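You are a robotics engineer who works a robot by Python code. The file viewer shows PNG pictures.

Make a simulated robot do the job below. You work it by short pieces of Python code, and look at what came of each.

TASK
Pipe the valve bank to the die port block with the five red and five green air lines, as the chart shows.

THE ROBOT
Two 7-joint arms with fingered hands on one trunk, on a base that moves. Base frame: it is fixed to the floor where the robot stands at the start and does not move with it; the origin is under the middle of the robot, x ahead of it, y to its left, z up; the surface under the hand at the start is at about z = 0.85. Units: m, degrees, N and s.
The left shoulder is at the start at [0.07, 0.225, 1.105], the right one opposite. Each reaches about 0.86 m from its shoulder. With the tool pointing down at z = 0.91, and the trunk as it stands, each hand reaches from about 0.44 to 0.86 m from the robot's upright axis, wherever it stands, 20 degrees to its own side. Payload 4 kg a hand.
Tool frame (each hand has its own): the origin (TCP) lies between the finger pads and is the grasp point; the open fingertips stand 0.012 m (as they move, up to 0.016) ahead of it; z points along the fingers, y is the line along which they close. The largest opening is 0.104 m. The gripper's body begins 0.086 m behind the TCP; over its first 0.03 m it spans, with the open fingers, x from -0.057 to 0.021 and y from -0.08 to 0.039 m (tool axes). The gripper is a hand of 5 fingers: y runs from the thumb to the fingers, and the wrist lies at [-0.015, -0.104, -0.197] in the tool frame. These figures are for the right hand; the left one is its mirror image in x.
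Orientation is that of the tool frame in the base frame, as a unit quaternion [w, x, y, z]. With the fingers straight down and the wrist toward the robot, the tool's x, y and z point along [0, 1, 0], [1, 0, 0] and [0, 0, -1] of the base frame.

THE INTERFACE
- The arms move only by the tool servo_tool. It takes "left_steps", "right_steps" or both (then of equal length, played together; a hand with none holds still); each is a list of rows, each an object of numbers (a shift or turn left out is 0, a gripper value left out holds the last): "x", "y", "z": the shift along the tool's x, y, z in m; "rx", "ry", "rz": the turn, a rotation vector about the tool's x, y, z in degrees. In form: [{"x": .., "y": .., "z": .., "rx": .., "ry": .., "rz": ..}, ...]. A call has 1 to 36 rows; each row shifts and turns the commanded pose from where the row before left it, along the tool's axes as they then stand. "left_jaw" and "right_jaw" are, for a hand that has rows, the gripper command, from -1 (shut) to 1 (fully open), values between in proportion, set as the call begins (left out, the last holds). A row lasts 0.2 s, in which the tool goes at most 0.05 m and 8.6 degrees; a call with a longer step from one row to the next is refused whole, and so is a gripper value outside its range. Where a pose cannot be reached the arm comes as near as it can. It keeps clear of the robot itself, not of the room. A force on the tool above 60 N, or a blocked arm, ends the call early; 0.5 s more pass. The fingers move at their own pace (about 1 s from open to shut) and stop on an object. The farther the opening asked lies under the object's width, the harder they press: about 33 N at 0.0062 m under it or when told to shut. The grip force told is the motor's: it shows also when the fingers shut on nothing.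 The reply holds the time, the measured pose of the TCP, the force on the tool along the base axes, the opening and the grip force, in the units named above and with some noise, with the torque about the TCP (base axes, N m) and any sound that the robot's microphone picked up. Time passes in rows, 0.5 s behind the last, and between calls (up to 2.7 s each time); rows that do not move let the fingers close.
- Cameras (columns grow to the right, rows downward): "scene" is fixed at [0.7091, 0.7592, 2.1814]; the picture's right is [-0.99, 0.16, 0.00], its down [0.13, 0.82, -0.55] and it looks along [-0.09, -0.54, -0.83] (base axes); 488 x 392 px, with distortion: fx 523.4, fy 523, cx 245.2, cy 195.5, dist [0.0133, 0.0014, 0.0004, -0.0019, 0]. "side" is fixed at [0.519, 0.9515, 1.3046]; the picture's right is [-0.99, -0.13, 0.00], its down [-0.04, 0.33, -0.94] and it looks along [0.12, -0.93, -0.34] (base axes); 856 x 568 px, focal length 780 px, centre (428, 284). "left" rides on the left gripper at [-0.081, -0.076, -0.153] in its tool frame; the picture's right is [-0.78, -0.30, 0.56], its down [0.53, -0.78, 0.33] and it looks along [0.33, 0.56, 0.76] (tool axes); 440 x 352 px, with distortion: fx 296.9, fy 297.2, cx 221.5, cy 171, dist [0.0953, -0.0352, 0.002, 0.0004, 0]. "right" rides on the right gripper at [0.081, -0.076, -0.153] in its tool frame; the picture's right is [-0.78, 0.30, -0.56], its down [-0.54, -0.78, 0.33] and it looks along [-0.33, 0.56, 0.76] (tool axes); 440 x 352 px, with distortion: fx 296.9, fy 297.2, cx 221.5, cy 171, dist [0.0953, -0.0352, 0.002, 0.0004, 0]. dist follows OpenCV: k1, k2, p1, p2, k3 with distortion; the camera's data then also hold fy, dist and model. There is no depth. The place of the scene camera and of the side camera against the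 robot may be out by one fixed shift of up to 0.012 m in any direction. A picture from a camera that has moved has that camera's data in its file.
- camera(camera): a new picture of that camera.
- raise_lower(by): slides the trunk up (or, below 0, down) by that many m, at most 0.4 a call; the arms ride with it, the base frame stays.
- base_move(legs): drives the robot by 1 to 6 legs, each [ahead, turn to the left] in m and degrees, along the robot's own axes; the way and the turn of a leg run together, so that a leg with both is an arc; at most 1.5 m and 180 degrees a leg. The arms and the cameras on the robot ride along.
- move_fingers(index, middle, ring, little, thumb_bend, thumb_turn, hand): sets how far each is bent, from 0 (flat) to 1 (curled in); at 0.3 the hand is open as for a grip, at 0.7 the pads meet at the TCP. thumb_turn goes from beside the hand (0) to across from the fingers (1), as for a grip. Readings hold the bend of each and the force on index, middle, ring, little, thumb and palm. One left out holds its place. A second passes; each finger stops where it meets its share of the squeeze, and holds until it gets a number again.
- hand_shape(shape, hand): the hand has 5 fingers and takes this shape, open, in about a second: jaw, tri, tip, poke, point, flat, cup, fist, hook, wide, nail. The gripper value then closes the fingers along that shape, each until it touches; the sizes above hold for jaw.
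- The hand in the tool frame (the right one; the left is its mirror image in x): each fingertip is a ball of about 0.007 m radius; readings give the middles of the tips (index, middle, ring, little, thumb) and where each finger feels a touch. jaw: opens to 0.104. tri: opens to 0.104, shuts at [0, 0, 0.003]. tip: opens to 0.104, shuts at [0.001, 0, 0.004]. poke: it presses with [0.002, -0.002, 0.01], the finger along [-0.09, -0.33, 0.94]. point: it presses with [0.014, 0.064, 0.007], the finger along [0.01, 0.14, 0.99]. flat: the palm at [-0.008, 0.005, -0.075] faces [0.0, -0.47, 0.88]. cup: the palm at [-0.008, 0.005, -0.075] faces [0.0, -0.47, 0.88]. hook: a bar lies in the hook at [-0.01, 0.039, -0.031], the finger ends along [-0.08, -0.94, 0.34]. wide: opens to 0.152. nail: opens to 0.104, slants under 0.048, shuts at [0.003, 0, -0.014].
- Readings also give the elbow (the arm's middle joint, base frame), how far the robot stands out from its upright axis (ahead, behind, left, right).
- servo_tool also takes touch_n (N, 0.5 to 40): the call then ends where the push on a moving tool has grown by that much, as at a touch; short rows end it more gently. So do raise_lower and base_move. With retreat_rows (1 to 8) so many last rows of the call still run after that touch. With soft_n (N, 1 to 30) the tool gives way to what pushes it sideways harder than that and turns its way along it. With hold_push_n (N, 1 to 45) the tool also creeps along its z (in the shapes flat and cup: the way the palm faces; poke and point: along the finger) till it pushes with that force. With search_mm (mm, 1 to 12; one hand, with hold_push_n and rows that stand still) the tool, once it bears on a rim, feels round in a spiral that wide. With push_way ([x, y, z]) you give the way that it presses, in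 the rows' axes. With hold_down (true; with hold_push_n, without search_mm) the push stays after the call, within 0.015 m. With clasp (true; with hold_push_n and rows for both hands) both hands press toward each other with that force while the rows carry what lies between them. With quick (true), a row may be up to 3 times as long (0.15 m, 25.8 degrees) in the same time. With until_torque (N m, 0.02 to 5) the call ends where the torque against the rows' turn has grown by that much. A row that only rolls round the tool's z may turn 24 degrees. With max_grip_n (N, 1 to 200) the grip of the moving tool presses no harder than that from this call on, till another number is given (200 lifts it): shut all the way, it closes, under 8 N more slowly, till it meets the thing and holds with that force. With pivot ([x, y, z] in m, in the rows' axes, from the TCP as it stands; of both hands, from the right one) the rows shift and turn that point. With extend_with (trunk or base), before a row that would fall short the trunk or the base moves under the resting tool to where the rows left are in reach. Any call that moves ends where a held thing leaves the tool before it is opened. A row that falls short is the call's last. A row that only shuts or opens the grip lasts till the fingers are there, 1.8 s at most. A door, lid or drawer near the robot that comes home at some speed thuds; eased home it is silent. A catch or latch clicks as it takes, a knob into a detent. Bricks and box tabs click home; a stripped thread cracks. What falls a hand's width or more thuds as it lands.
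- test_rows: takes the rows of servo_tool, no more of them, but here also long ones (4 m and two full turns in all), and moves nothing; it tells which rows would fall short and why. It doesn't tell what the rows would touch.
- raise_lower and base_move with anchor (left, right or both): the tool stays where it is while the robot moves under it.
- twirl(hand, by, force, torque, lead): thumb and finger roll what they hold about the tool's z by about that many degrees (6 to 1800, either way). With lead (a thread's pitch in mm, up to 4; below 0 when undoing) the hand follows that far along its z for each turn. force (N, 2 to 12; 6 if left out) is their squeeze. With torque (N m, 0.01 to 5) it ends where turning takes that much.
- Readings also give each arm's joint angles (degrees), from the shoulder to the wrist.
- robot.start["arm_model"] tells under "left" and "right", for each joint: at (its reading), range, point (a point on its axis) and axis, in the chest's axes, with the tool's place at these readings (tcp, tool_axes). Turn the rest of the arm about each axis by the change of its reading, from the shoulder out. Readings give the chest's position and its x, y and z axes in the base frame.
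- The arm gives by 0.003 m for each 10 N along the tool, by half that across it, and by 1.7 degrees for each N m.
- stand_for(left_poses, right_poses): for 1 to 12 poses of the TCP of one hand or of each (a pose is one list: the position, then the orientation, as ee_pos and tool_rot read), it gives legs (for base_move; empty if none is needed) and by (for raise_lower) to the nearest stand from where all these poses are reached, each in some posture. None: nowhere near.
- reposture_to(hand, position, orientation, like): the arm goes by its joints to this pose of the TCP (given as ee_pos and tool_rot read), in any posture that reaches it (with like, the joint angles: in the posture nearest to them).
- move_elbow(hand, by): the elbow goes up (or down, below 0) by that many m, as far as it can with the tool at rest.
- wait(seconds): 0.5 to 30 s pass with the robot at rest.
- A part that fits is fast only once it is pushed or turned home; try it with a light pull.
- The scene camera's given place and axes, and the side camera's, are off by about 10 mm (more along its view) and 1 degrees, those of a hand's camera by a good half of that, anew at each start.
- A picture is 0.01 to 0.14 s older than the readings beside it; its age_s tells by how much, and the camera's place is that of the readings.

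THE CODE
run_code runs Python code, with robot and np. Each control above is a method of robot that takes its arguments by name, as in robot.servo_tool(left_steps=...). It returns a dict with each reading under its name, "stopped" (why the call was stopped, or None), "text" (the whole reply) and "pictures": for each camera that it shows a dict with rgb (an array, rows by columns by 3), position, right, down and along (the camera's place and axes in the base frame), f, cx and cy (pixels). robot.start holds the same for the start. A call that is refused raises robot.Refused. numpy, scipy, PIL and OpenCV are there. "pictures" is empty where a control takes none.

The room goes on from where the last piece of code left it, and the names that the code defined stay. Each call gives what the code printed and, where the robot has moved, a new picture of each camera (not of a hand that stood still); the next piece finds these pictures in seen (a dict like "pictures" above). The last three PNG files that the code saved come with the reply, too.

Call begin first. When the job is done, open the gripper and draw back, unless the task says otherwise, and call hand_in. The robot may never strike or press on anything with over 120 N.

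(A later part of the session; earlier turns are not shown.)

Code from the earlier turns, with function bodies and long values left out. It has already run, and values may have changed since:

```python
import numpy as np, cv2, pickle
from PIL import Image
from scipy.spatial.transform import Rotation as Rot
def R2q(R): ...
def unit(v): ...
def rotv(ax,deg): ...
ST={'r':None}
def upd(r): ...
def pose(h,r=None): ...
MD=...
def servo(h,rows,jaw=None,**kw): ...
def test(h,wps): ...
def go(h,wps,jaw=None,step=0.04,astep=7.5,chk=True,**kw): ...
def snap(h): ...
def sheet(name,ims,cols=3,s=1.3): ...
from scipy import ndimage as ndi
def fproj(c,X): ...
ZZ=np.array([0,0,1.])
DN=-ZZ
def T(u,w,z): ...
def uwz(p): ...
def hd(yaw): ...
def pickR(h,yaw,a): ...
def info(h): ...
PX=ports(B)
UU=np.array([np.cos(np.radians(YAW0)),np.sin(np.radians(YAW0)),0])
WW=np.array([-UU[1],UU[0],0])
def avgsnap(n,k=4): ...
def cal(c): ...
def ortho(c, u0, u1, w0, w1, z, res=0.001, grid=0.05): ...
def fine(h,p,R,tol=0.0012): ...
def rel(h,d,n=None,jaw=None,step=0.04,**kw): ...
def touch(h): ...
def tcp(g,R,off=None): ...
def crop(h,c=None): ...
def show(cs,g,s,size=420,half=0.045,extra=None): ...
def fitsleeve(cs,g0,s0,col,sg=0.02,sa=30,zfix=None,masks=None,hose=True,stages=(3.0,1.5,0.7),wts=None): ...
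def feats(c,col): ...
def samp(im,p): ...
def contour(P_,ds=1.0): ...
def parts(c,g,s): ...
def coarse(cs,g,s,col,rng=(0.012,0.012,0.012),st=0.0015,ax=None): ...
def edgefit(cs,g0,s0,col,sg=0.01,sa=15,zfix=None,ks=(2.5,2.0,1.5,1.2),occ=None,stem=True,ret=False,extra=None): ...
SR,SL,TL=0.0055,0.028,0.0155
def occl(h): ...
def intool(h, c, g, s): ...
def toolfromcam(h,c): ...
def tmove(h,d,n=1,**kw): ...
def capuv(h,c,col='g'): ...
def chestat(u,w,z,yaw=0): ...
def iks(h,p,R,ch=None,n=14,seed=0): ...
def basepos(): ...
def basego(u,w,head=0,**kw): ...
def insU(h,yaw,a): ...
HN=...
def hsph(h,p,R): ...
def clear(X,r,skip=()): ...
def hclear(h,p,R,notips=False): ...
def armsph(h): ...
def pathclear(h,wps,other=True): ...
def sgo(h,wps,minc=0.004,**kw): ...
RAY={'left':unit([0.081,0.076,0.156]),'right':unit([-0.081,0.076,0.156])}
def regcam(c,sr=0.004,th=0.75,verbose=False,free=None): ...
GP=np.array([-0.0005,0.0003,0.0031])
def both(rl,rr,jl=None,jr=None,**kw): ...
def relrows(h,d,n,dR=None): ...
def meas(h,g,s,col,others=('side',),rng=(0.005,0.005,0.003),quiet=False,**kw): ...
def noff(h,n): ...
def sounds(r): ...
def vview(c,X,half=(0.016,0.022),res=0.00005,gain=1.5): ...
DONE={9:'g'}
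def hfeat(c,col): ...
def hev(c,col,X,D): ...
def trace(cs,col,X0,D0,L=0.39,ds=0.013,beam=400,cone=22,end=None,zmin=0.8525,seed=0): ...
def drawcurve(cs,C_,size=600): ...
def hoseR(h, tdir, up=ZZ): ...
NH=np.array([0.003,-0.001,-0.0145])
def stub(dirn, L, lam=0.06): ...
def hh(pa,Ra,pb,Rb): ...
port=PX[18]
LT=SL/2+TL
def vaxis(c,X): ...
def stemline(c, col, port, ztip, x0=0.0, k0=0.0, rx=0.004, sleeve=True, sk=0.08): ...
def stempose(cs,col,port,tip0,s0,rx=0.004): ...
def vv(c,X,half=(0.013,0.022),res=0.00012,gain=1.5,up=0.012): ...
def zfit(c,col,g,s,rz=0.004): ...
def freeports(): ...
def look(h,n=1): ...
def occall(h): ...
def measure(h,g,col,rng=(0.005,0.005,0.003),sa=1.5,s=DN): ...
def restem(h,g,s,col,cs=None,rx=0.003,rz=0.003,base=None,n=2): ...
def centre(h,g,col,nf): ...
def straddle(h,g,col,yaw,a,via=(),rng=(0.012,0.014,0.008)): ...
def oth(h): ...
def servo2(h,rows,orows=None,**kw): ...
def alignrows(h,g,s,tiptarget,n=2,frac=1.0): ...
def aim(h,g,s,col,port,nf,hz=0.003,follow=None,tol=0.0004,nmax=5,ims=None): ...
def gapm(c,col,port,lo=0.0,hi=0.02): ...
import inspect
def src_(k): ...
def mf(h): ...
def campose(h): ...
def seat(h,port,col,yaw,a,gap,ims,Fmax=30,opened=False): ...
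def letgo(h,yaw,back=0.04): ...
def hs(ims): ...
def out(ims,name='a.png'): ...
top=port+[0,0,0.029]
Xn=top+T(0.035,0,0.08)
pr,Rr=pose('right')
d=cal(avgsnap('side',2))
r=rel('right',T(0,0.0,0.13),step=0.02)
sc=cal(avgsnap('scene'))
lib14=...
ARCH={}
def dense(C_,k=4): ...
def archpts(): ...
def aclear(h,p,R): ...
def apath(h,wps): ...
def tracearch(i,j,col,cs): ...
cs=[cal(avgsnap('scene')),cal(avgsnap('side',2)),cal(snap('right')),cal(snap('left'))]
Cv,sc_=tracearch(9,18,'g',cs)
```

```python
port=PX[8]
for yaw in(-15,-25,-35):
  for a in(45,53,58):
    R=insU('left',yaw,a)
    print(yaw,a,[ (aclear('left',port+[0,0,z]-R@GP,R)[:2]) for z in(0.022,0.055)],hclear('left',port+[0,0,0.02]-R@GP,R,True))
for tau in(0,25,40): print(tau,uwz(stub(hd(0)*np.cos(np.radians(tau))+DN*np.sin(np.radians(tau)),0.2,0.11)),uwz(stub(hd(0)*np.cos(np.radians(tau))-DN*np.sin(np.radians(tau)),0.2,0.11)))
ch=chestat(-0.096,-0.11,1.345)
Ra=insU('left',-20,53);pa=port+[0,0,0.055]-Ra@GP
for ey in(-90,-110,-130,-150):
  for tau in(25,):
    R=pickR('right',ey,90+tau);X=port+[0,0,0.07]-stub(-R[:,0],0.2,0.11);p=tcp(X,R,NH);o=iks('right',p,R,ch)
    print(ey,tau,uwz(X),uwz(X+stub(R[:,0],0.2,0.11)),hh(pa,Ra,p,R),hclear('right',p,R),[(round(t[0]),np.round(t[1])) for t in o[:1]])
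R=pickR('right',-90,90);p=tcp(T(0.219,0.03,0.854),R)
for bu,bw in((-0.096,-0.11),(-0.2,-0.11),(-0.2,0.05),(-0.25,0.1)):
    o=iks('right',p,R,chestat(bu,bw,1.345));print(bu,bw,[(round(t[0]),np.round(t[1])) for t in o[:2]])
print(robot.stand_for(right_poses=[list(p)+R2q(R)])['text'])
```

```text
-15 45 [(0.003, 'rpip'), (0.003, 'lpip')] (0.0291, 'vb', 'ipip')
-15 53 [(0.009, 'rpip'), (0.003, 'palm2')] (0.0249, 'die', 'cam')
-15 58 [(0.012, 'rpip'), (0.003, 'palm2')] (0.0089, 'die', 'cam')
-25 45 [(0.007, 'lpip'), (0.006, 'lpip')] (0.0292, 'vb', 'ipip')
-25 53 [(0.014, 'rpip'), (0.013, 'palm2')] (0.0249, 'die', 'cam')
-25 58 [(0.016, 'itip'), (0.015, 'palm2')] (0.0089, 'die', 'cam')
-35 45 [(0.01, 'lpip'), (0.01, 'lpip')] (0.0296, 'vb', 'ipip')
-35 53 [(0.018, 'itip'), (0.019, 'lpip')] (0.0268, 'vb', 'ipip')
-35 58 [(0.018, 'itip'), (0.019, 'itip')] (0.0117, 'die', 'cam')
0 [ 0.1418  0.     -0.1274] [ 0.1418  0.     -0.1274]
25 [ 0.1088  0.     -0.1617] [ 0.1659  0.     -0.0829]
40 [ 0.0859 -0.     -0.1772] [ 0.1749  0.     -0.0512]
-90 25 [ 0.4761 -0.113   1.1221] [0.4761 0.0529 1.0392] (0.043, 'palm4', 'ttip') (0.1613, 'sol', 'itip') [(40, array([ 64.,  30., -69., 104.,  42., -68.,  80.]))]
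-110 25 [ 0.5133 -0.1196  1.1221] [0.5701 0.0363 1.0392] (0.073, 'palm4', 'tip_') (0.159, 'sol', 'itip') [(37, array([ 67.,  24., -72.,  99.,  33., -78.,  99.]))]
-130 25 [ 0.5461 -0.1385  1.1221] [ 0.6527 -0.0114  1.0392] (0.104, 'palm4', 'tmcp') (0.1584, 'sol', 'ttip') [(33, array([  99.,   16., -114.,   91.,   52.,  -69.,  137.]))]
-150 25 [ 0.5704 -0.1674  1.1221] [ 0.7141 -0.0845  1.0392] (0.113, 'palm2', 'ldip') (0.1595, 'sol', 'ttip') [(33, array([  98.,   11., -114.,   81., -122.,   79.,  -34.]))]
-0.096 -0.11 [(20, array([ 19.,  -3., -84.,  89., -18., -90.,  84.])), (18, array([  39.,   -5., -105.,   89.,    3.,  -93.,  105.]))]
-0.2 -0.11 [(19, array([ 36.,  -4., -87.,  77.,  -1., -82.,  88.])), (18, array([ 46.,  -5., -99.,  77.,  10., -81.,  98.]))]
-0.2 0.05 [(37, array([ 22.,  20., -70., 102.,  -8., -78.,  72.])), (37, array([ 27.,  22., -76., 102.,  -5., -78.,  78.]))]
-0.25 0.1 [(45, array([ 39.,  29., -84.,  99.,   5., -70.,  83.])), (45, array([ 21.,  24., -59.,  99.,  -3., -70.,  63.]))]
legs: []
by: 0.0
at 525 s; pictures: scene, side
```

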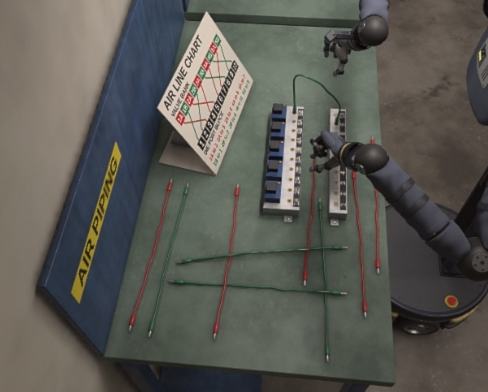

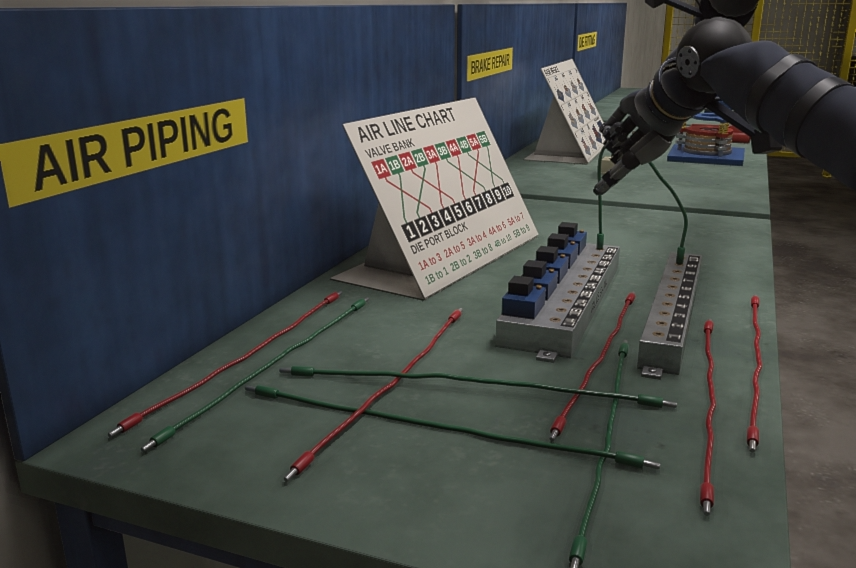

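```python
def LPARK():
    b,th=basepos();return T(b[0]+0.42,b[1]+0.50,1.15),insU('left',25,40)
print(test('left',[LPARK()]))
sgo('left',[LPARK()])
R=pickR('right',-90,90);X=T(0.219,0.03,0.854)
p0,R0=pose('right')
wps=[(T(0.40,-0.2,1.17),pickR('right',-130,90)),(T(0.33,-0.05,1.13),R),(tcp(X+[0,0,0.06],R),R)]
print(pathclear('right',wps),apath('right',wps),test('right',wps+[(tcp(X,R),R)]))
```

```text
every row is in reach
left fingertips at the last pose, as now bent (base frame): [[0.417, 0.279, 1.145], [0.387, 0.297, 1.19], [0.393, 0.302, 1.207], [0.398, 0.304, 1.22], [0.408, 0.319, 1.146]]
(0.0571, 'die', 'ipip') (0.053, 'itip', array([ 0.425, -0.229,  1.07 ])) every row is in reach
right fingertips at the last pose, as now bent (base frame): [[0.258, -0.035, 0.842], [0.215, -0.034, 0.886], [0.208, -0.049, 0.894], [0.204, -0.059, 0.901], [0.183, -0.017, 0.843]]
at 527 s; pictures: scene, left, side
```

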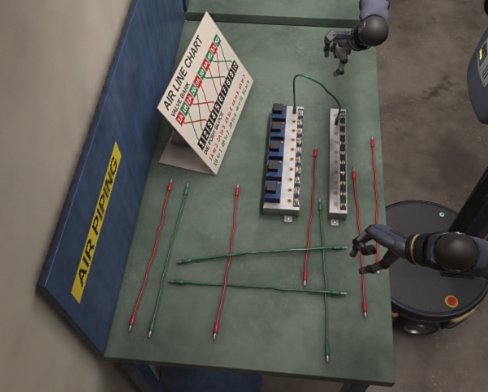

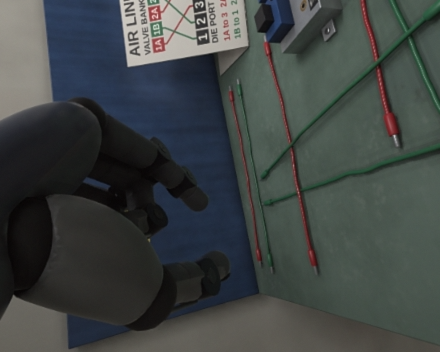

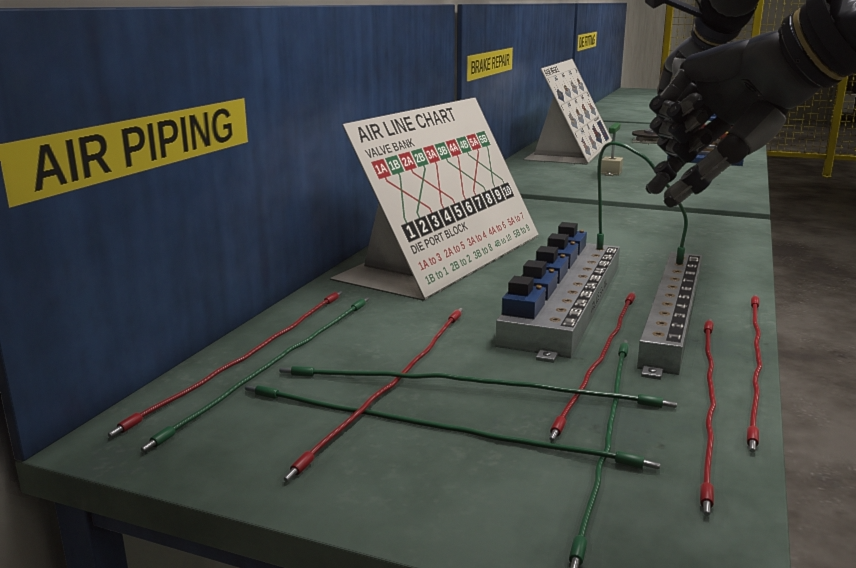

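```python
lib15=r'''
def hosefit(cs,col,X,tdir,rng=0.012,half=0.022,zr=0.0):
    t0=unit(tdir);n0=unit(np.cross(ZZ,t0));b0=np.cross(t0,n0);best=(-9,)
    off=np.arange(-rng,rng+1e-9,0.0003);zs=np.arange(-zr,zr+1e-9,0.0005) if zr else np.zeros(1);ts=np.linspace(-half,half,15)
    for a in np.arange(-14,14.1,2):
        t=rotv(b0,a)@t0;P_=X+off[:,None,None,None]*n0+zs[None,:,None,None]*b0+ts[None,None,:,None]*t;D=np.broadcast_to(t,P_.shape)
        e=sum(hev(c,col,P_,D).mean(-1)*c.get('wt',1) for c in cs);e=ndi.gaussian_filter1d(e,3,axis=0);i,j=np.unravel_index(e.argmax(),e.shape)
        if e[i,j]>best[0]: best=(float(e[i,j]),X+off[i]*n0+zs[j]*b0,t)
    return best[1],best[2],best[0]/len(cs)
def yawof(t): return float(np.degrees(np.arctan2(t@WW,t@UU)))
'''
open('lib15.py','w').write(lib15);exec(lib15)
sgo('right',wps,jaw=-0.55);fine('right',*wps[-1],0.002);info('right')
c=regcam(cal(snap('right')),free=freeports(),verbose=True);d=cal(avgsnap('side',2))
X1,t1,s1=hosefit([c],'r',T(0.219,0.03,0.853),hd(-90));X2,t2,s2=hosefit([d],'r',T(0.219,0.03,0.853),hd(-90));print(uwz(X1),yawof(t1),s1,uwz(X2),yawof(t2),s2)
Image.fromarray(drawcurve([c,d],X1+np.linspace(-0.04,0.04,9)[:,None]*t1,450)).save('a.png')
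```

```text
right uwz [0.2196 0.0266 0.8996] q [47.3, -6.6, -105.4, 97.0, 11.8, -100.0, 107.0] elb [ 0.2062 -0.2844  1.1224] F [-0.2, 0.0, 0.5] w 0.0237 ff [0.0, 0.1, 0.0, 0.0, 0.0, 0.0] chest [-0.0979 -0.1099  1.3483]
reg [2, 3, 4, 5, 6, 7, 10, 11, 12] [ 0.0004  0.0004 -0.0004 -0.0002  0.0008  0.0002] 0.8078520343296844
[0.2166 0.03   0.853 ] -88.0 0.8821808695793152 [0.2169 0.03   0.853 ] -88.0 1.045846939086914
at 531 s; pictures: scene, right, side, a.png
```

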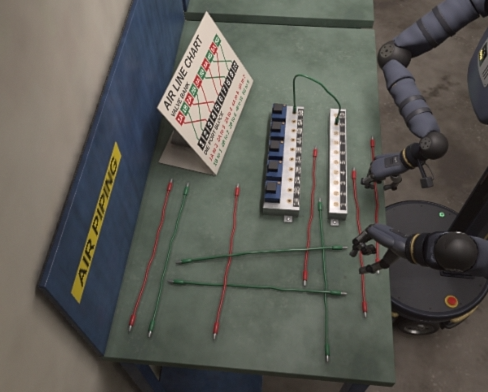

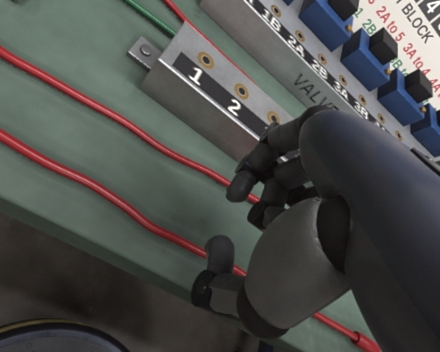

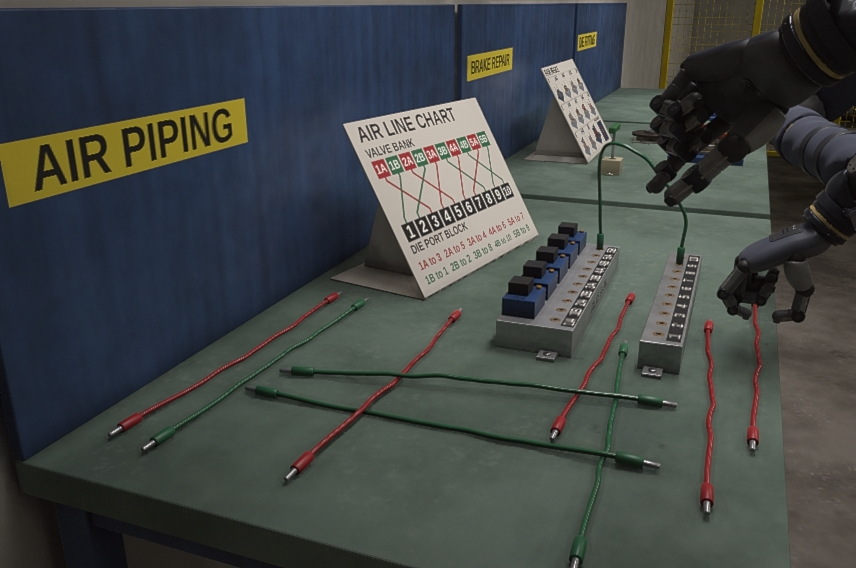

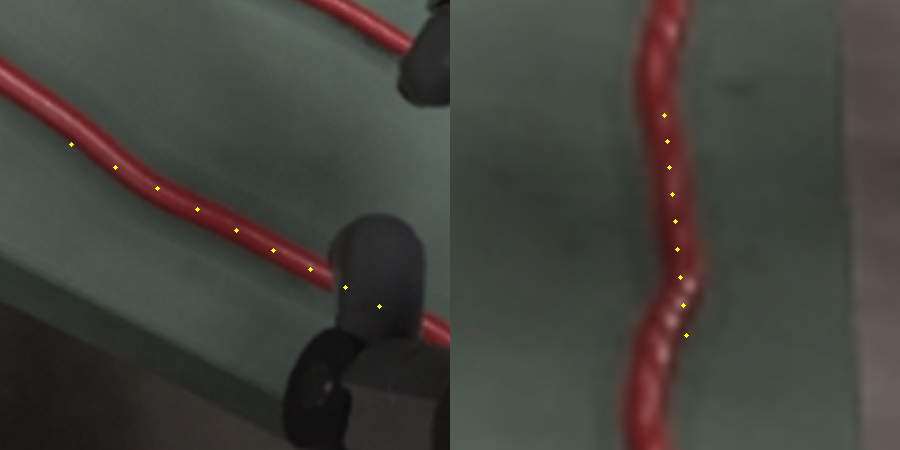

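```python
h='right';R=pickR(h,yawof(t1),90);Xh=X1.copy()
go(h,[(tcp(Xh+[0,0,0.012],R),R)],step=0.012,jaw=-0.66);fine(h,tcp(Xh+[0,0,0.012],R),R,0.0008);ims=[crop(h)]
r=rel(h,[0,0,-0.02],n=8,touch_n=2);info(h)
r=servo(h,[{}]*3,hold_push_n=3);info(h);ims.append(crop(h))
r=servo(h,[{}]*7,jaw=-1,max_grip_n=5,hold_push_n=3);touch(h);print(r['right_grip_width'],r['right_finger_force'],sounds(r));ims.append(crop(h))
r=rel(h,[0,0,0.025],n=3);touch(h);print(r['right_grip_width'],sounds(r));ims.append(crop(h))
sheet('a.png',ims,4,3)
```

```text
STOPPED: stopped in row 6 (right hand): the force on the tool changed by as much as was asked; the commanded pose now lies on the row's line, as far along as the tool got
right uwz [0.2164 0.0281 0.8431] q [30.2, -3.4, -95.9, 89.3, -6.5, -91.4, 93.2] elb [ 0.1344 -0.2992  1.0621] F [0.8, -0.5, 1.9] w 0.0175 ff [1.7, 0.1, 0.1, 0.1, 0.0, 0.1] chest [-0.0968 -0.1113  1.347 ]
right uwz [0.2164 0.0279 0.843 ] q [30.2, -3.4, -95.9, 89.4, -6.5, -91.3, 93.2] elb [ 0.1346 -0.2989  1.0606] F [1.6, 2.0, 2.8] w 0.0175 ff [2.5, 0.1, 0.0, 0.0, 0.2, 0.0] chest [-0.097  -0.1112  1.347 ]
tips [0.0037, 0.006, -0.013] [0.0026, -0.0098, -0.0144] touch [[0.0077, 0.0081, -0.0062], None, None, None, [-0.0008, -0.0047, -0.0053]] ff [2.8, 0.0, 0.1, 0.0, 0.5, 0.0] F [1.33, -0.46, 3.52] Tq [-0.01, -0.03, 0.04]
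0.0 4.9 []
tips [0.004, 0.005, -0.0128] [0.0033, -0.0109, -0.0147] touch None ff [0.0, 0.0, 0.0, 0.0, 0.0, 0.1] F [-1.1, -0.1, -1.1] Tq [-0.01, -0.03, -0.01]
0.0 []
at 540 s; pictures: scene, right, side, a.png
```

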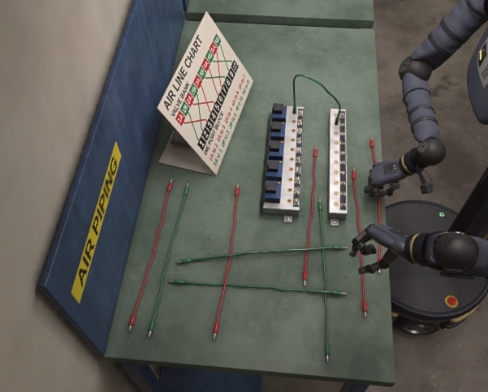

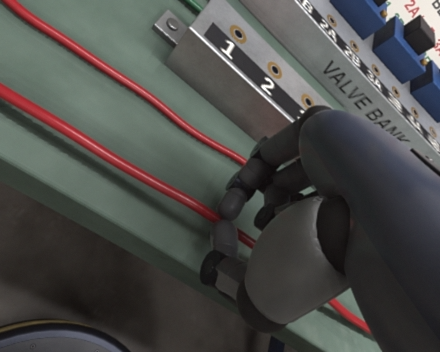

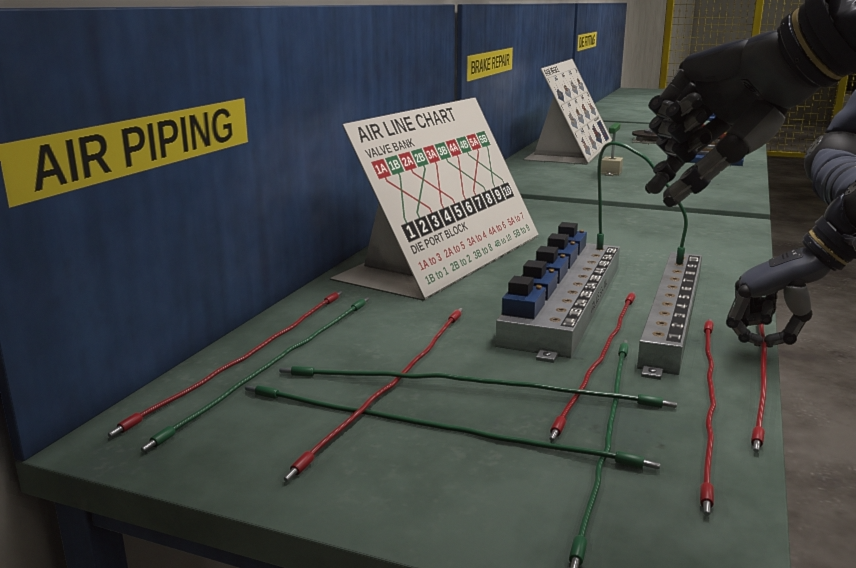

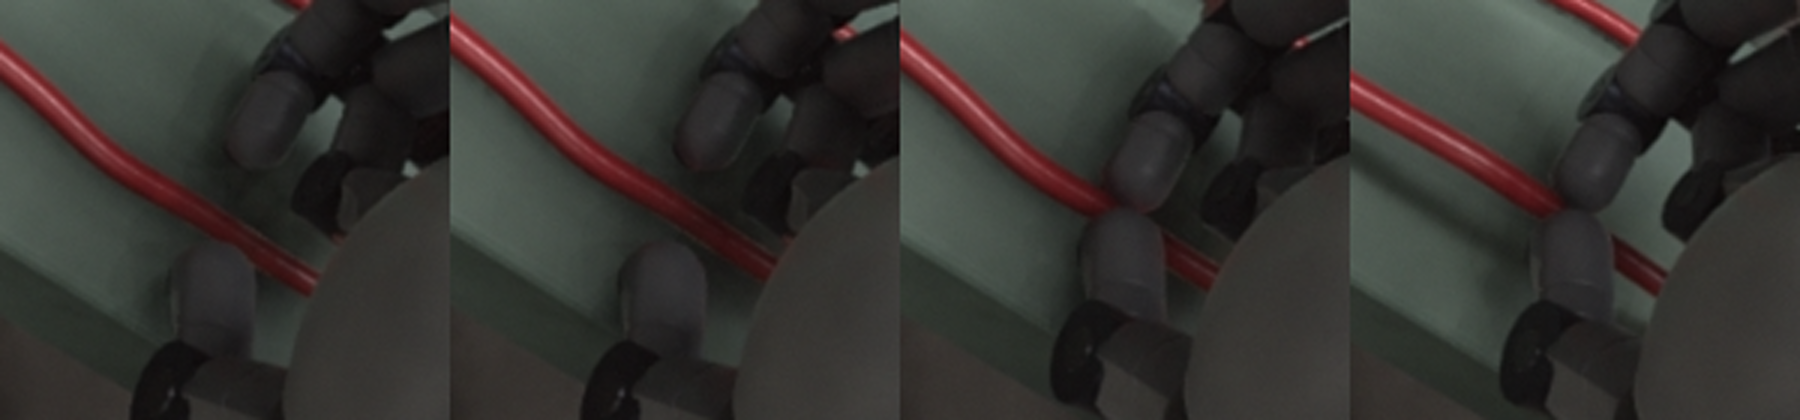

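```python
r=servo(h,[{}]*2,jaw=-1,max_grip_n=8)
r=rel(h,T(0.01,0,0.08),step=0.012);ims=[crop(h)];print(sounds(r))
r=rel(h,T(0.04,0,0.17),step=0.015);ims.append(crop(h));print(sounds(r))
upd(robot.wait(seconds=3));info(h);ims.append(crop(h));sheet('a.png',ims,3,3)
```

```text
[]
[]
right uwz [0.2675 0.0286 1.119 ] q [76.0, -8.4, -87.0, 110.6, 42.3, -112.2, 104.4] elb [ 0.2829 -0.2717  1.2715] F [0.9, 0.4, -0.4] w 0.0 ff [0.0, 0.0, 0.0, 0.0, 0.1, 0.0] chest [-0.0969 -0.1113  1.3475]
at 552 s; pictures: scene, right, side, a.png
```

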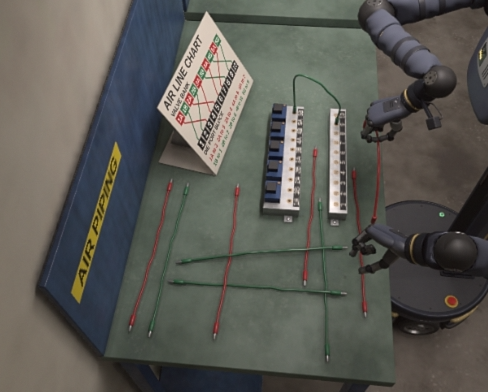

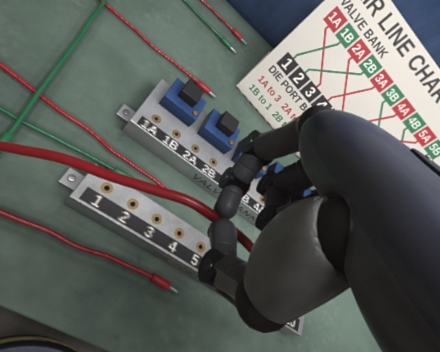

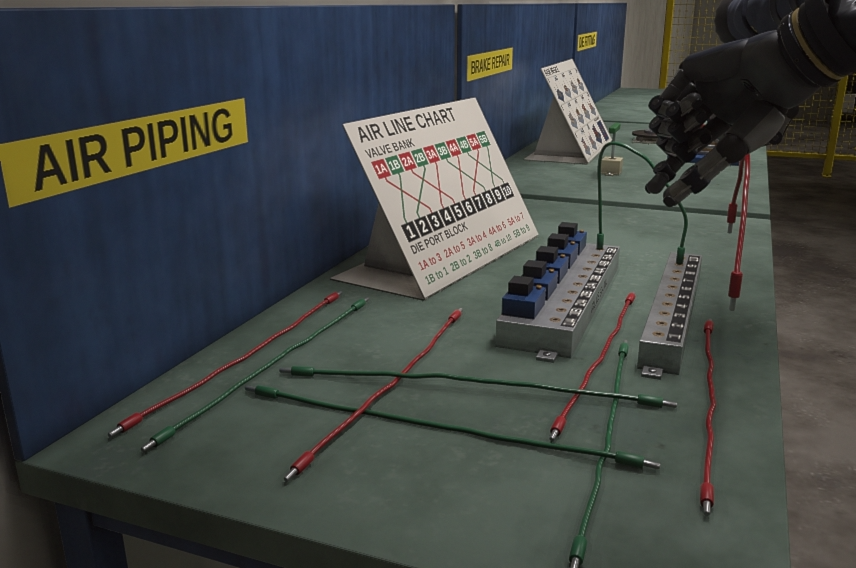

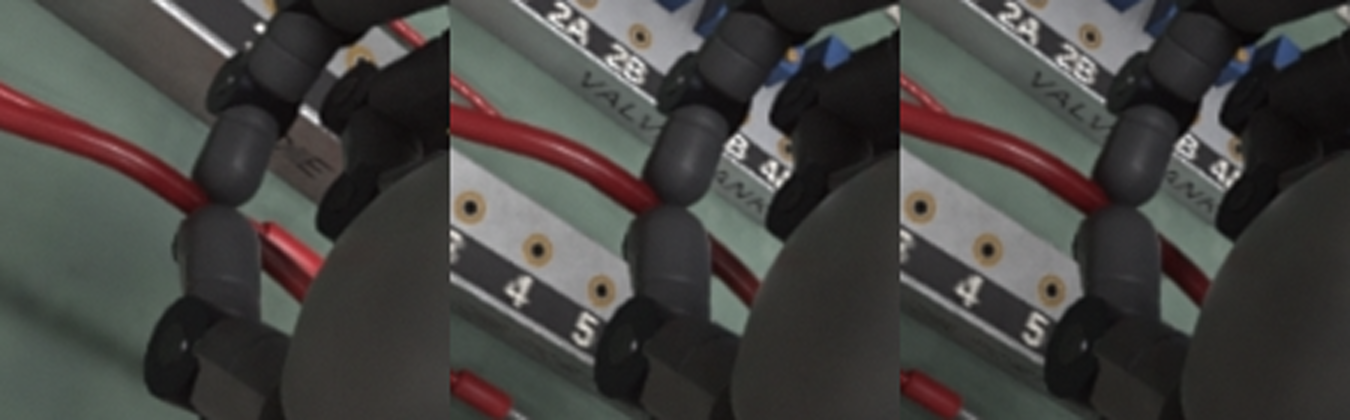

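```python
def bpos(): p,R=pose('right');return p+R@NH
def plugat(sgn,L=0.2,lam=0.11):
    p,R=pose('right');return p+R@NH+stub(sgn*R[:,0],L,lam)+DN*SL/2
def findplug(g,col,rng=(0.03,0.03,0.03),hand=()):
    cs=[cal(avgsnap('side',2)),cal(avgsnap('scene',3))]+[cal(snap(k)) for k in hand]
    g1,s1=coarse(cs,g,DN,col,rng,st=0.0025);g1,s1=coarse(cs,g1,DN,col,(0.003,0.004,0.003),st=0.001);return g1,s1,cs
col='r';port=PX[8]
R=pickR('right',-110,115);X=port+T(0,0.05,0.09)-stub(-R[:,0],0.2,0.11)
wps=[(tcp(T(0.42,0.0,1.15),pickR('right',-100,100),NH),pickR('right',-100,100)),(tcp(X,R,NH),R)]
print(apath('right',wps));sgo('right',wps,step=0.012,astep=3);upd(robot.wait(seconds=3));info('right')
ims=[]
for sgn in(-1,1):
    g0=plugat(sgn);g1,s1,cs=findplug(g0,col);print(uwz(g0),uwz(g1),s1,uwz(g1-bpos()));ims.append(show(cs,g1,DN,350,0.06))
out(ims)
```

```text
(0.126, 'lpip', array([ 0.467, -0.238,  1.077]))
right uwz [ 0.5158 -0.0688  1.1266] q [76.1, 16.5, -80.5, 93.3, 37.1, -77.6, 105.3] elb [ 0.2802 -0.417   1.2671] F [0.0, 0.7, 0.5] w 0.0 ff [0.1, 0.1, 0.0, 0.0, 0.0, 0.0] chest [-0.0979 -0.1117  1.3446]
[ 0.4762 -0.1735  0.9649] [ 0.4697 -0.185   0.9719] 1.0991660952568054 [-0.044  -0.1133 -0.169 ]
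[0.5711 0.0841 1.0447] [0.5821 0.0996 1.0622] 1.299952745437622 [ 0.0684  0.1714 -0.0788]
at 560 s; pictures: scene, right, side, a.png
```

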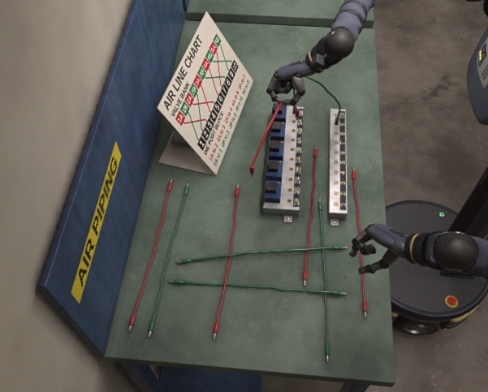

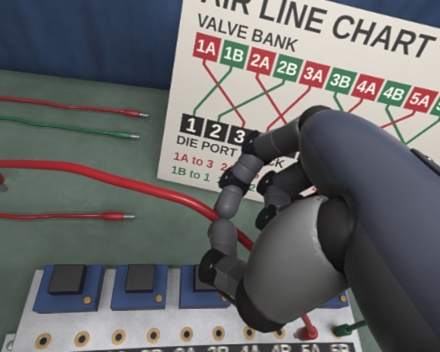

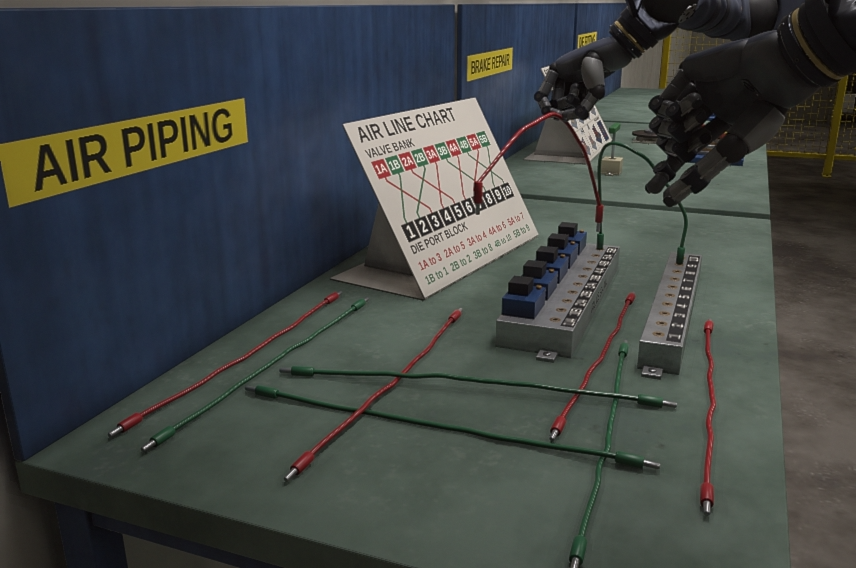

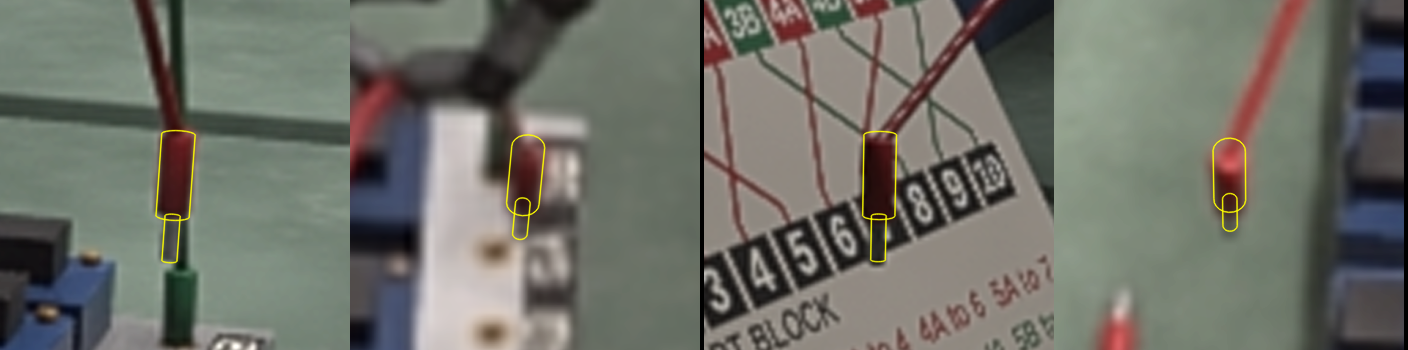

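```python
gt_=port+T(0,0.006,0.052);rel('right',gt_-T(0.4697,-0.185,0.9719),step=0.008)
h='left';yaw,a=-22,53;R=insU(h,yaw,a);nf=R.T@hd(yaw)
via=[(T(0.37,0.10,1.05),insU(h,-5,48)),(gt_+T(-0.05,0.09,0.03)-R@GP,R)]
print(apath(h,via+[(gt_-R@(GP+0.045*RAY[h]),R),(gt_-R@GP,R)]))
g2,s2,gt,st_,ims=straddle(h,gt_,col,yaw,a,via=via)
out(ims)
```

```text
(0.015, 'lmcp', array([ 0.395, -0.226,  1.045]))
  t 568.1 sleeve [ 0.4746 -0.2121  0.9431] [-0.0091  0.0014] tool [0.0177 0.0151 0.0384] 0.33 [125, 48] 1.27
  t 571.0 sleeve [ 0.4766 -0.2139  0.9432] [-0.0233  0.0585] n,y,s: 0.0015 0.0010 -0.0022 [(np.float64(0.9), np.float64(-0.03), 3.71), (np.float64(1.3), np.float64(0.03), 1.85)]
  t 571.6 sleeve [ 0.4768 -0.2141  0.9431] [-0.0371  0.0708] n,y,s: -0.0000 0.0004 0.0012 [(np.float64(0.7), np.float64(-0.02), 3.89), (np.float64(-0.55), np.float64(0.04), 1.95)]
at 572 s; pictures: scene, right, left, side, a.png
```

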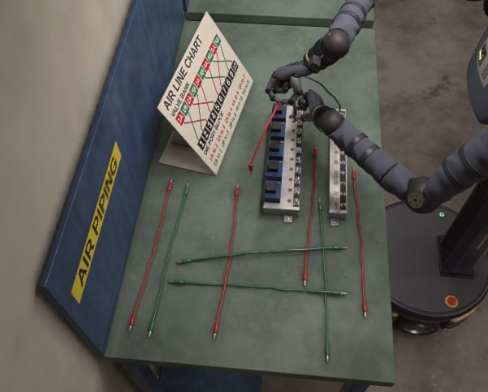

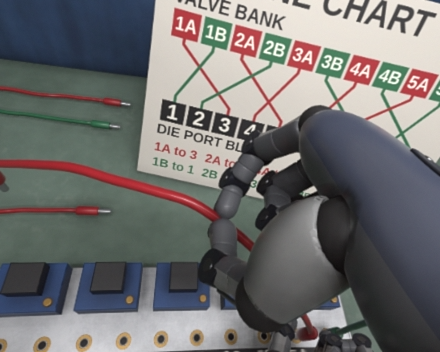

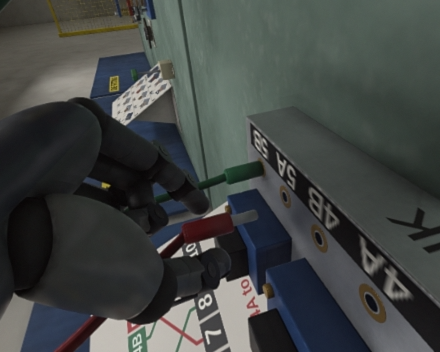

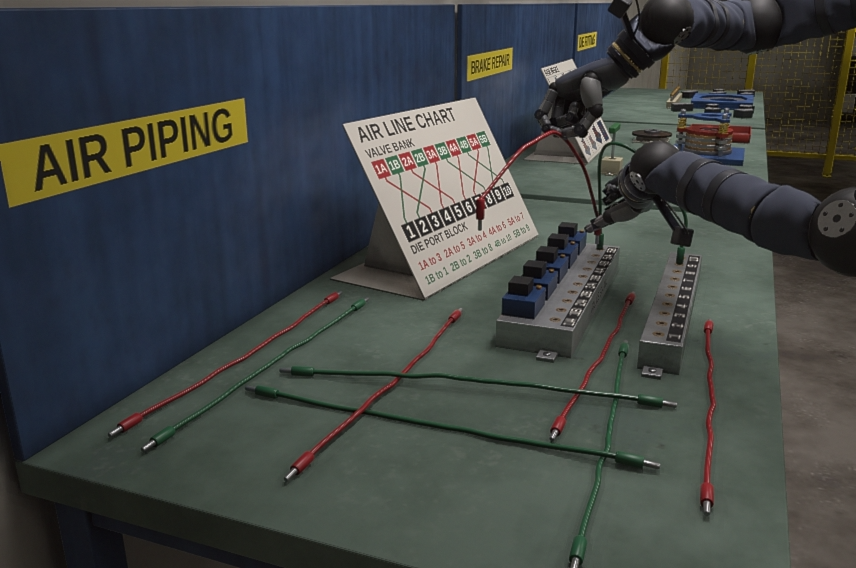

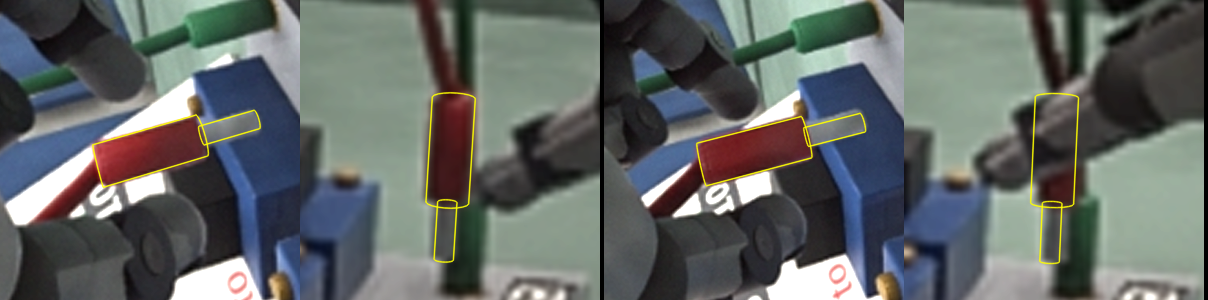

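```python
c=regcam(cal(snap('left')),free=freeports());d=cal(avgsnap('side',4));b=regcam(cal(snap('right')),free=freeports(),verbose=True)
gA=T(0.4746,-0.2121,0.9431);gB=T(0.4768,-0.2141,0.9431)
out([vv(d,gA+[0,0,-0.04],half=(0.016,0.026),res=0.0001,up=0.016),vv(d,gB+[0,0,-0.04],half=(0.016,0.026),res=0.0001,up=0.016),show([b],gA,DN,520,0.02),show([b],gB,DN,520,0.02)])
```

```text
reg [5, 6, 7] [ 0.0001  0.0002 -0.0002  0.0002  0.0002  0.0011] 0.5405345166510074
at 572 s; pictures: a.png
```

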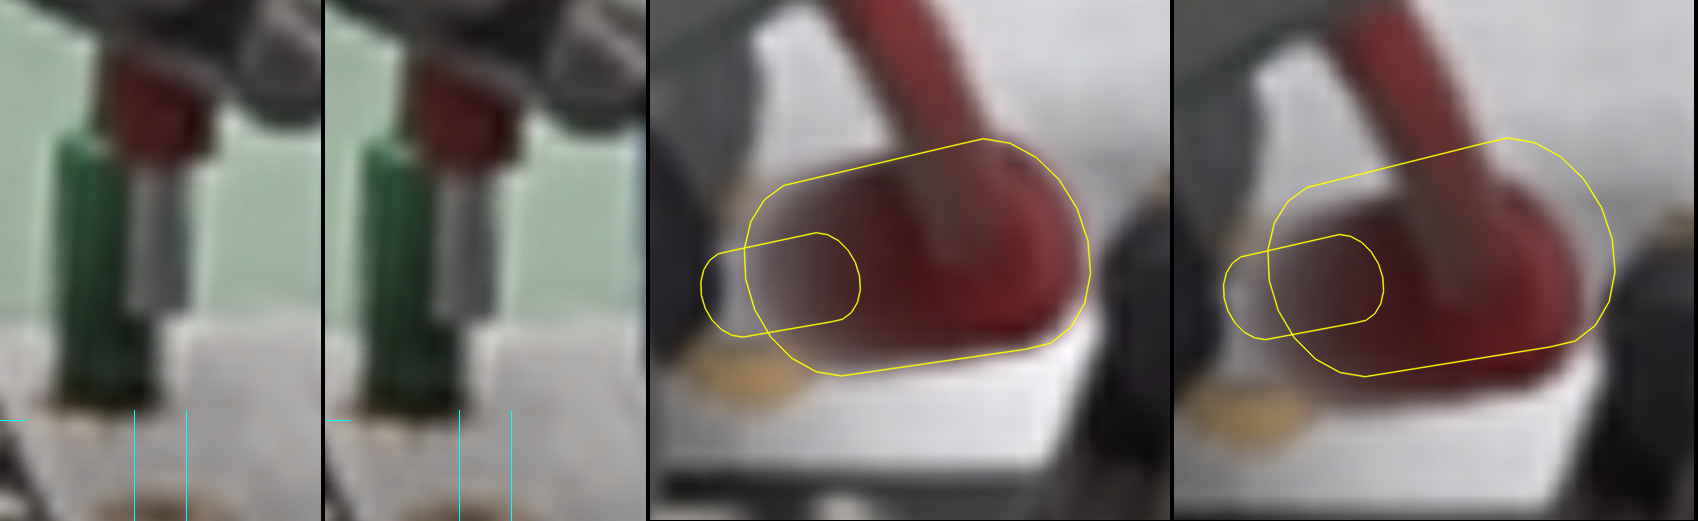

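```python
BG={'side':cs[0]};print(cs[0]['name'])
lib16=r'''
from scipy.special import ndtr
def planepx(c,port,xr,zr):
    v=vaxis(c,port);cor=np.array([port+v*x+ZZ*z for x in xr for z in zr]);uv=fproj(c,cor);lo=np.floor(uv.min(0)).astype(int);hi=np.ceil(uv.max(0)).astype(int)
    H,W_=c['rgb'].shape[:2];yy,xx=np.mgrid[max(lo[1],0):min(hi[1]+1,H),max(lo[0],0):min(hi[0]+1,W_)];yy,xx=yy.ravel(),xx.ravel()
    Hm=cv2.getPerspectiveTransform(uv.astype(np.float32),np.array([[x*1e3,z*1e3] for x in xr for z in zr],np.float32));q=np.c_[xx,yy,np.ones(len(xx))]@Hm.T;q=q[:,:2]/q[:,2:]*1e-3
    k=(q[:,0]>xr[0])&(q[:,0]<xr[1])&(q[:,1]>zr[0])&(q[:,1]<zr[1]);return v,q[k],yy[k],xx[k]
def sidestem(c,port,ztip,x0=0.,k0=0.,rx=0.004,sk=0.05):
    v,q,yy,xx=planepx(c,port,(x0-rx-0.005,x0+rx+0.005),(max(ztip+0.0015,0.002),ztip+0.0125))
    I=c['rgb'][yy,xx].astype(float);B=BG['side']['rgb'][yy,xx].astype(float);sg=0.5*np.linalg.norm(port-c['position'])/c['f'];z=q[:,1]-ztip
    xs=x0+np.arange(-rx,rx+1e-9,0.0001);ks=k0+np.arange(-0.12,0.1201,0.04);E=np.zeros((len(xs),len(ks)));w=1/(np.minimum(I,B).mean(1)+80)
    for j,k in enumerate(ks):
        d=q[None,:,0]-xs[:,None]-k*z[None];al=ndtr((0.0026-d)/sg)-ndtr((-0.0026-d)/sg);one=np.ones(3)
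        A=np.stack([al[...,None]*one,(al*d/0.0026)[...,None]*one,(al*(d/0.0026)**2)[...,None]*one*0.0,(1-al)[...,None]*B,((1-al)*(z-0.007)*100)[...,None]*B],-1)*w[None,:,None,None]
        A=A.reshape(len(xs),-1,5);y=(I*w[:,None]).ravel();N=A.transpose(0,2,1)@A+np.diag([1e-6,2e-3,1,1e-6,1e-3]);co=np.linalg.solve(N,(A.transpose(0,2,1)@y)[...,None])
        E[:,j]=(((A@co)[...,0]-y)**2).mean(1)
    S_=np.log(E)+0.1*((ks-k0)[None]/sk)**2;i,j=np.unravel_index(S_.argmin(),S_.shape)
    return xs[i],ks[j],v,float(np.sqrt(E[i,j])),float(np.sqrt(E[:,j].max()))
def stempose(cs,col,port,tip0,s0,rx=0.004):
    A=[];b=[];k=[];q=[]
    for c in cs:
        v=vaxis(c,port)
        if c['name']=='side': x,kk,v,sc_,_=sidestem(c,port,tip0[2]-port[2],(tip0-port)@v,-(s0@v),max(rx,0.002))
        else: x,kk,v,sc_=stemline(c,col,port,tip0[2]-port[2],(tip0-port)@v,-(s0@v),rx,sleeve=True,sk=0.08)
        A.append(v[:2]);b.append(x);k.append(kk);q.append((round(float(x)*1e3,2),round(float(kk),2),round(sc_,3)))
    A=np.array(A);t=np.linalg.lstsq(A,np.array(b),rcond=None)[0]
    w=np.array([1 if c['name']!='side' else 0.5 for c in cs]);sl=np.linalg.lstsq(np.vstack([A*w[:,None],0.25*np.eye(2)]),np.r_[np.array(k)*w,-0.25*s0[:2]],rcond=None)[0]
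    return np.array([port[0]+t[0],port[1]+t[1],tip0[2]]),unit([-sl[0],-sl[1],-1]),q
'''
open('lib16.py','w').write(lib16);exec(lib16)
v=vaxis(d,port);tipA=gA+DN*LT;base=np.array([tipA[0],tipA[1],port[2]])
for i in range(3):
    dd=cal(avgsnap('side',2));print(sidestem(dd,base,tipA[2]-port[2]))
for i in range(2):
    g2,s2,cs2,q=restem('left',gB,DN,col);print(uwz(g2),uwz(s2),q)
```

```text
side
(np.float64(-0.00010000000000000677), np.float64(2.7755575615628914e-17), array([ 0.9963, -0.0856,  0.    ]), 0.05386652170997429, 0.16967122388282663)
(np.float64(-0.00010000000000000677), np.float64(2.7755575615628914e-17), array([ 0.9963, -0.0856,  0.    ]), 0.05441507069290352, 0.16974965538833725)
(np.float64(-0.00010000000000000677), np.float64(2.7755575615628914e-17), array([ 0.9963, -0.0856,  0.    ]), 0.053747395808732855, 0.16826491897340726)
[ 0.4741 -0.2113  0.9434] [ 0.0044  0.0338 -0.9994] [(0.75, -0.03, 3.898), (-1.9, -0.01, 0.059)]
[ 0.4742 -0.2114  0.9435] [ 0.0044  0.0338 -0.9994] [(0.7, -0.03, 3.89), (-1.9, -0.01, 0.06)]
at 572 s; pictures: none, as the robot has not moved
```

```python
lib17=r'''
def centre(h,g,col,nf):
    for i in range(4):
        g,s,cs,q=restem(h,g,DN,col);gt,st_=intool(h,cs[0],g,DN);e=gt-GP
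        print('  t',ST['r']['time_s'],'sleeve',uwz(g),uwz(s)[:2],'n,y,s: %.4f %.4f %.4f'%(e@nf,e[1],e@st_),q)
        if abs(e@nf)<0.0007 and abs(e[1])<0.0015 and abs(e@st_)<0.002: break
        if i<3: tmove(h,e*0.85,1)
    return g,s,gt,st_,cs
def pinch(h,g,col,nf):
    r=servo(h,[{}]*6,jaw=-1,max_grip_n=5)
    for i in range(3):
        if min(r[h+'_finger forces'][0],r[h+'_finger forces'][4])>2: break
        r=servo(h,[{}]*2)
    g,s,cs,q=restem(h,g,DN,col);print('  pinched t',r['time_s'],r[h+'_finger forces'],r[h+'_grip_width'],'noff',noff(h,nf),uwz(g),uwz(s)[:2],q)
    if r[h+'_finger forces'][0]<1.5: raise RuntimeError('no pinch')
    return g,s
def aim(h,g,s,col,port,nf,hz=0.003,follow=None,tol=0.00045,nmax=6,ims=None):
    cs=None
    for i in range(nmax+1):
        tip=g+s*LT;e=port+[0,0,hz]-tip;tilt=np.degrees(np.arccos(-s[2]))
        if cs and np.linalg.norm(e[:2])<tol and tilt<4 and abs(e[2])<0.0025 or i==nmax: break
        big=np.linalg.norm(e)>0.006;tg=port+[0,0,hz+0.0015] if big else tip+e*(0.9 if np.linalg.norm(e[:2])>0.002 else 0.7)
        rows,s=alignrows(h,g,s,tg,n=max(1,int(np.linalg.norm(e)/0.008)+1),frac=(0.8 if tilt>3 else 0))
        r=servo2(h,rows+[{}],relrows(oth(h),e+follow,len(rows)) if (big and follow is not None) else None)
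        g,s,cs,q=restem(h,tg-s*LT,s,col,base=port,rx=0.004 if big else 0.0025,n=2)
        print('  t',r['time_s'],'tip',np.round(uwz(g+s*LT-port)*1e3,2),'s',np.round(uwz(s)[:2],3),'noff',noff(h,nf),q)
        if r[h+'_finger forces'][0]<1: raise RuntimeError('lost the sleeve')
    if ims is not None: ims+= [vv(c,port) for c in cs]
    return g,s
def enter(h,col,port,nf,ims):
    r=servo(h,relrows(h,[0,0,-0.013],9),touch_n=2.5);c,pt,Rt=campose(h);gap=gapm(c,col,port,0.005,0.02)
    print('  enter t',r['time_s'],'gap %.4f'%gap,mf(h),noff(h,nf));ims.append(vv(c,port));return gap
def press(h,col,port,nf,ims):
    r=servo(h,[{}]*1,jaw=-1,max_grip_n=13)
    for i in range(4):
        F=mf(h);lat=np.array([F[0],F[1],0])*0.0002*(i>0)
        r=servo(h,relrows(h,lat+[0,0,-0.0035],1)+[{}]*2);c,pt,Rt=campose(h);gap=gapm(c,col,port,0,0.016)
        print('  press',r['time_s'],'gap %.4f'%gap,mf(h),r[h+'_finger forces'],noff(h,nf),sounds(r))
        if mf(h)[2]>6.5 or gap<0.007 or sounds(r) or r[h+'_finger forces'][0]<1: break
    ims.append(vv(c,port));return gap
_servo=servo
def servo(h,rows,jaw=None,**kw):
    r=None
    for i in range(0,len(rows),36):
        a={h+'_steps':rows[i:i+36]}
        if jaw is not None: a[h+'_jaw']=float(jaw)
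        r=upd(robot.servo_tool(**a,**kw))
        if sounds(r): HEARD.append((r['time_s'],sounds(r)))
        if r['stopped']: print('STOPPED:',r['stopped'][:95]); break
    return r
'''
HEARD=[];open('lib17.py','w').write(lib17);exec(lib17)
g2,s2,gt,st_,cs2=centre(h,gA,col,nf)
g2,s2=pinch(h,g2,col,nf);ims=[]
g2,s2=aim(h,g2,s2,col,port,nf,follow=T(-0.003,-0.012,-0.006),ims=ims);out(ims)
```

```text
t 571.6 sleeve [ 0.4742 -0.2114  0.9437] [0.0044 0.0338] n,y,s: -0.0035 -0.0011 0.0006 [(0.95, -0.03, 3.845), (-0.0, -0.01, 0.059)]
  t 572.1 sleeve [ 0.4743 -0.2115  0.9437] [0.0029 0.0225] n,y,s: 0.0002 -0.0008 0.0008 [(0.55, -0.02, 3.795), (0.3, -0.01, 0.056)]
  pinched t 574.1 [5.5, 0.0, 0.0, 0.0, 5.4, 0.0] 0.0051 noff 0.0002 [ 0.4752 -0.213   0.9433] [0.0211 0.1662] [(3.4, -0.14, 2.43), (2.0, -0.03, 0.053)]
  t 575.3 tip [ 0.26 -0.35  5.26] s [0.001 0.011] noff 0.0009 [(-0.05, -0.01, 2.327), (0.2, -0.01, 0.045)]
at 577 s; pictures: scene, right, left, side, a.png
```

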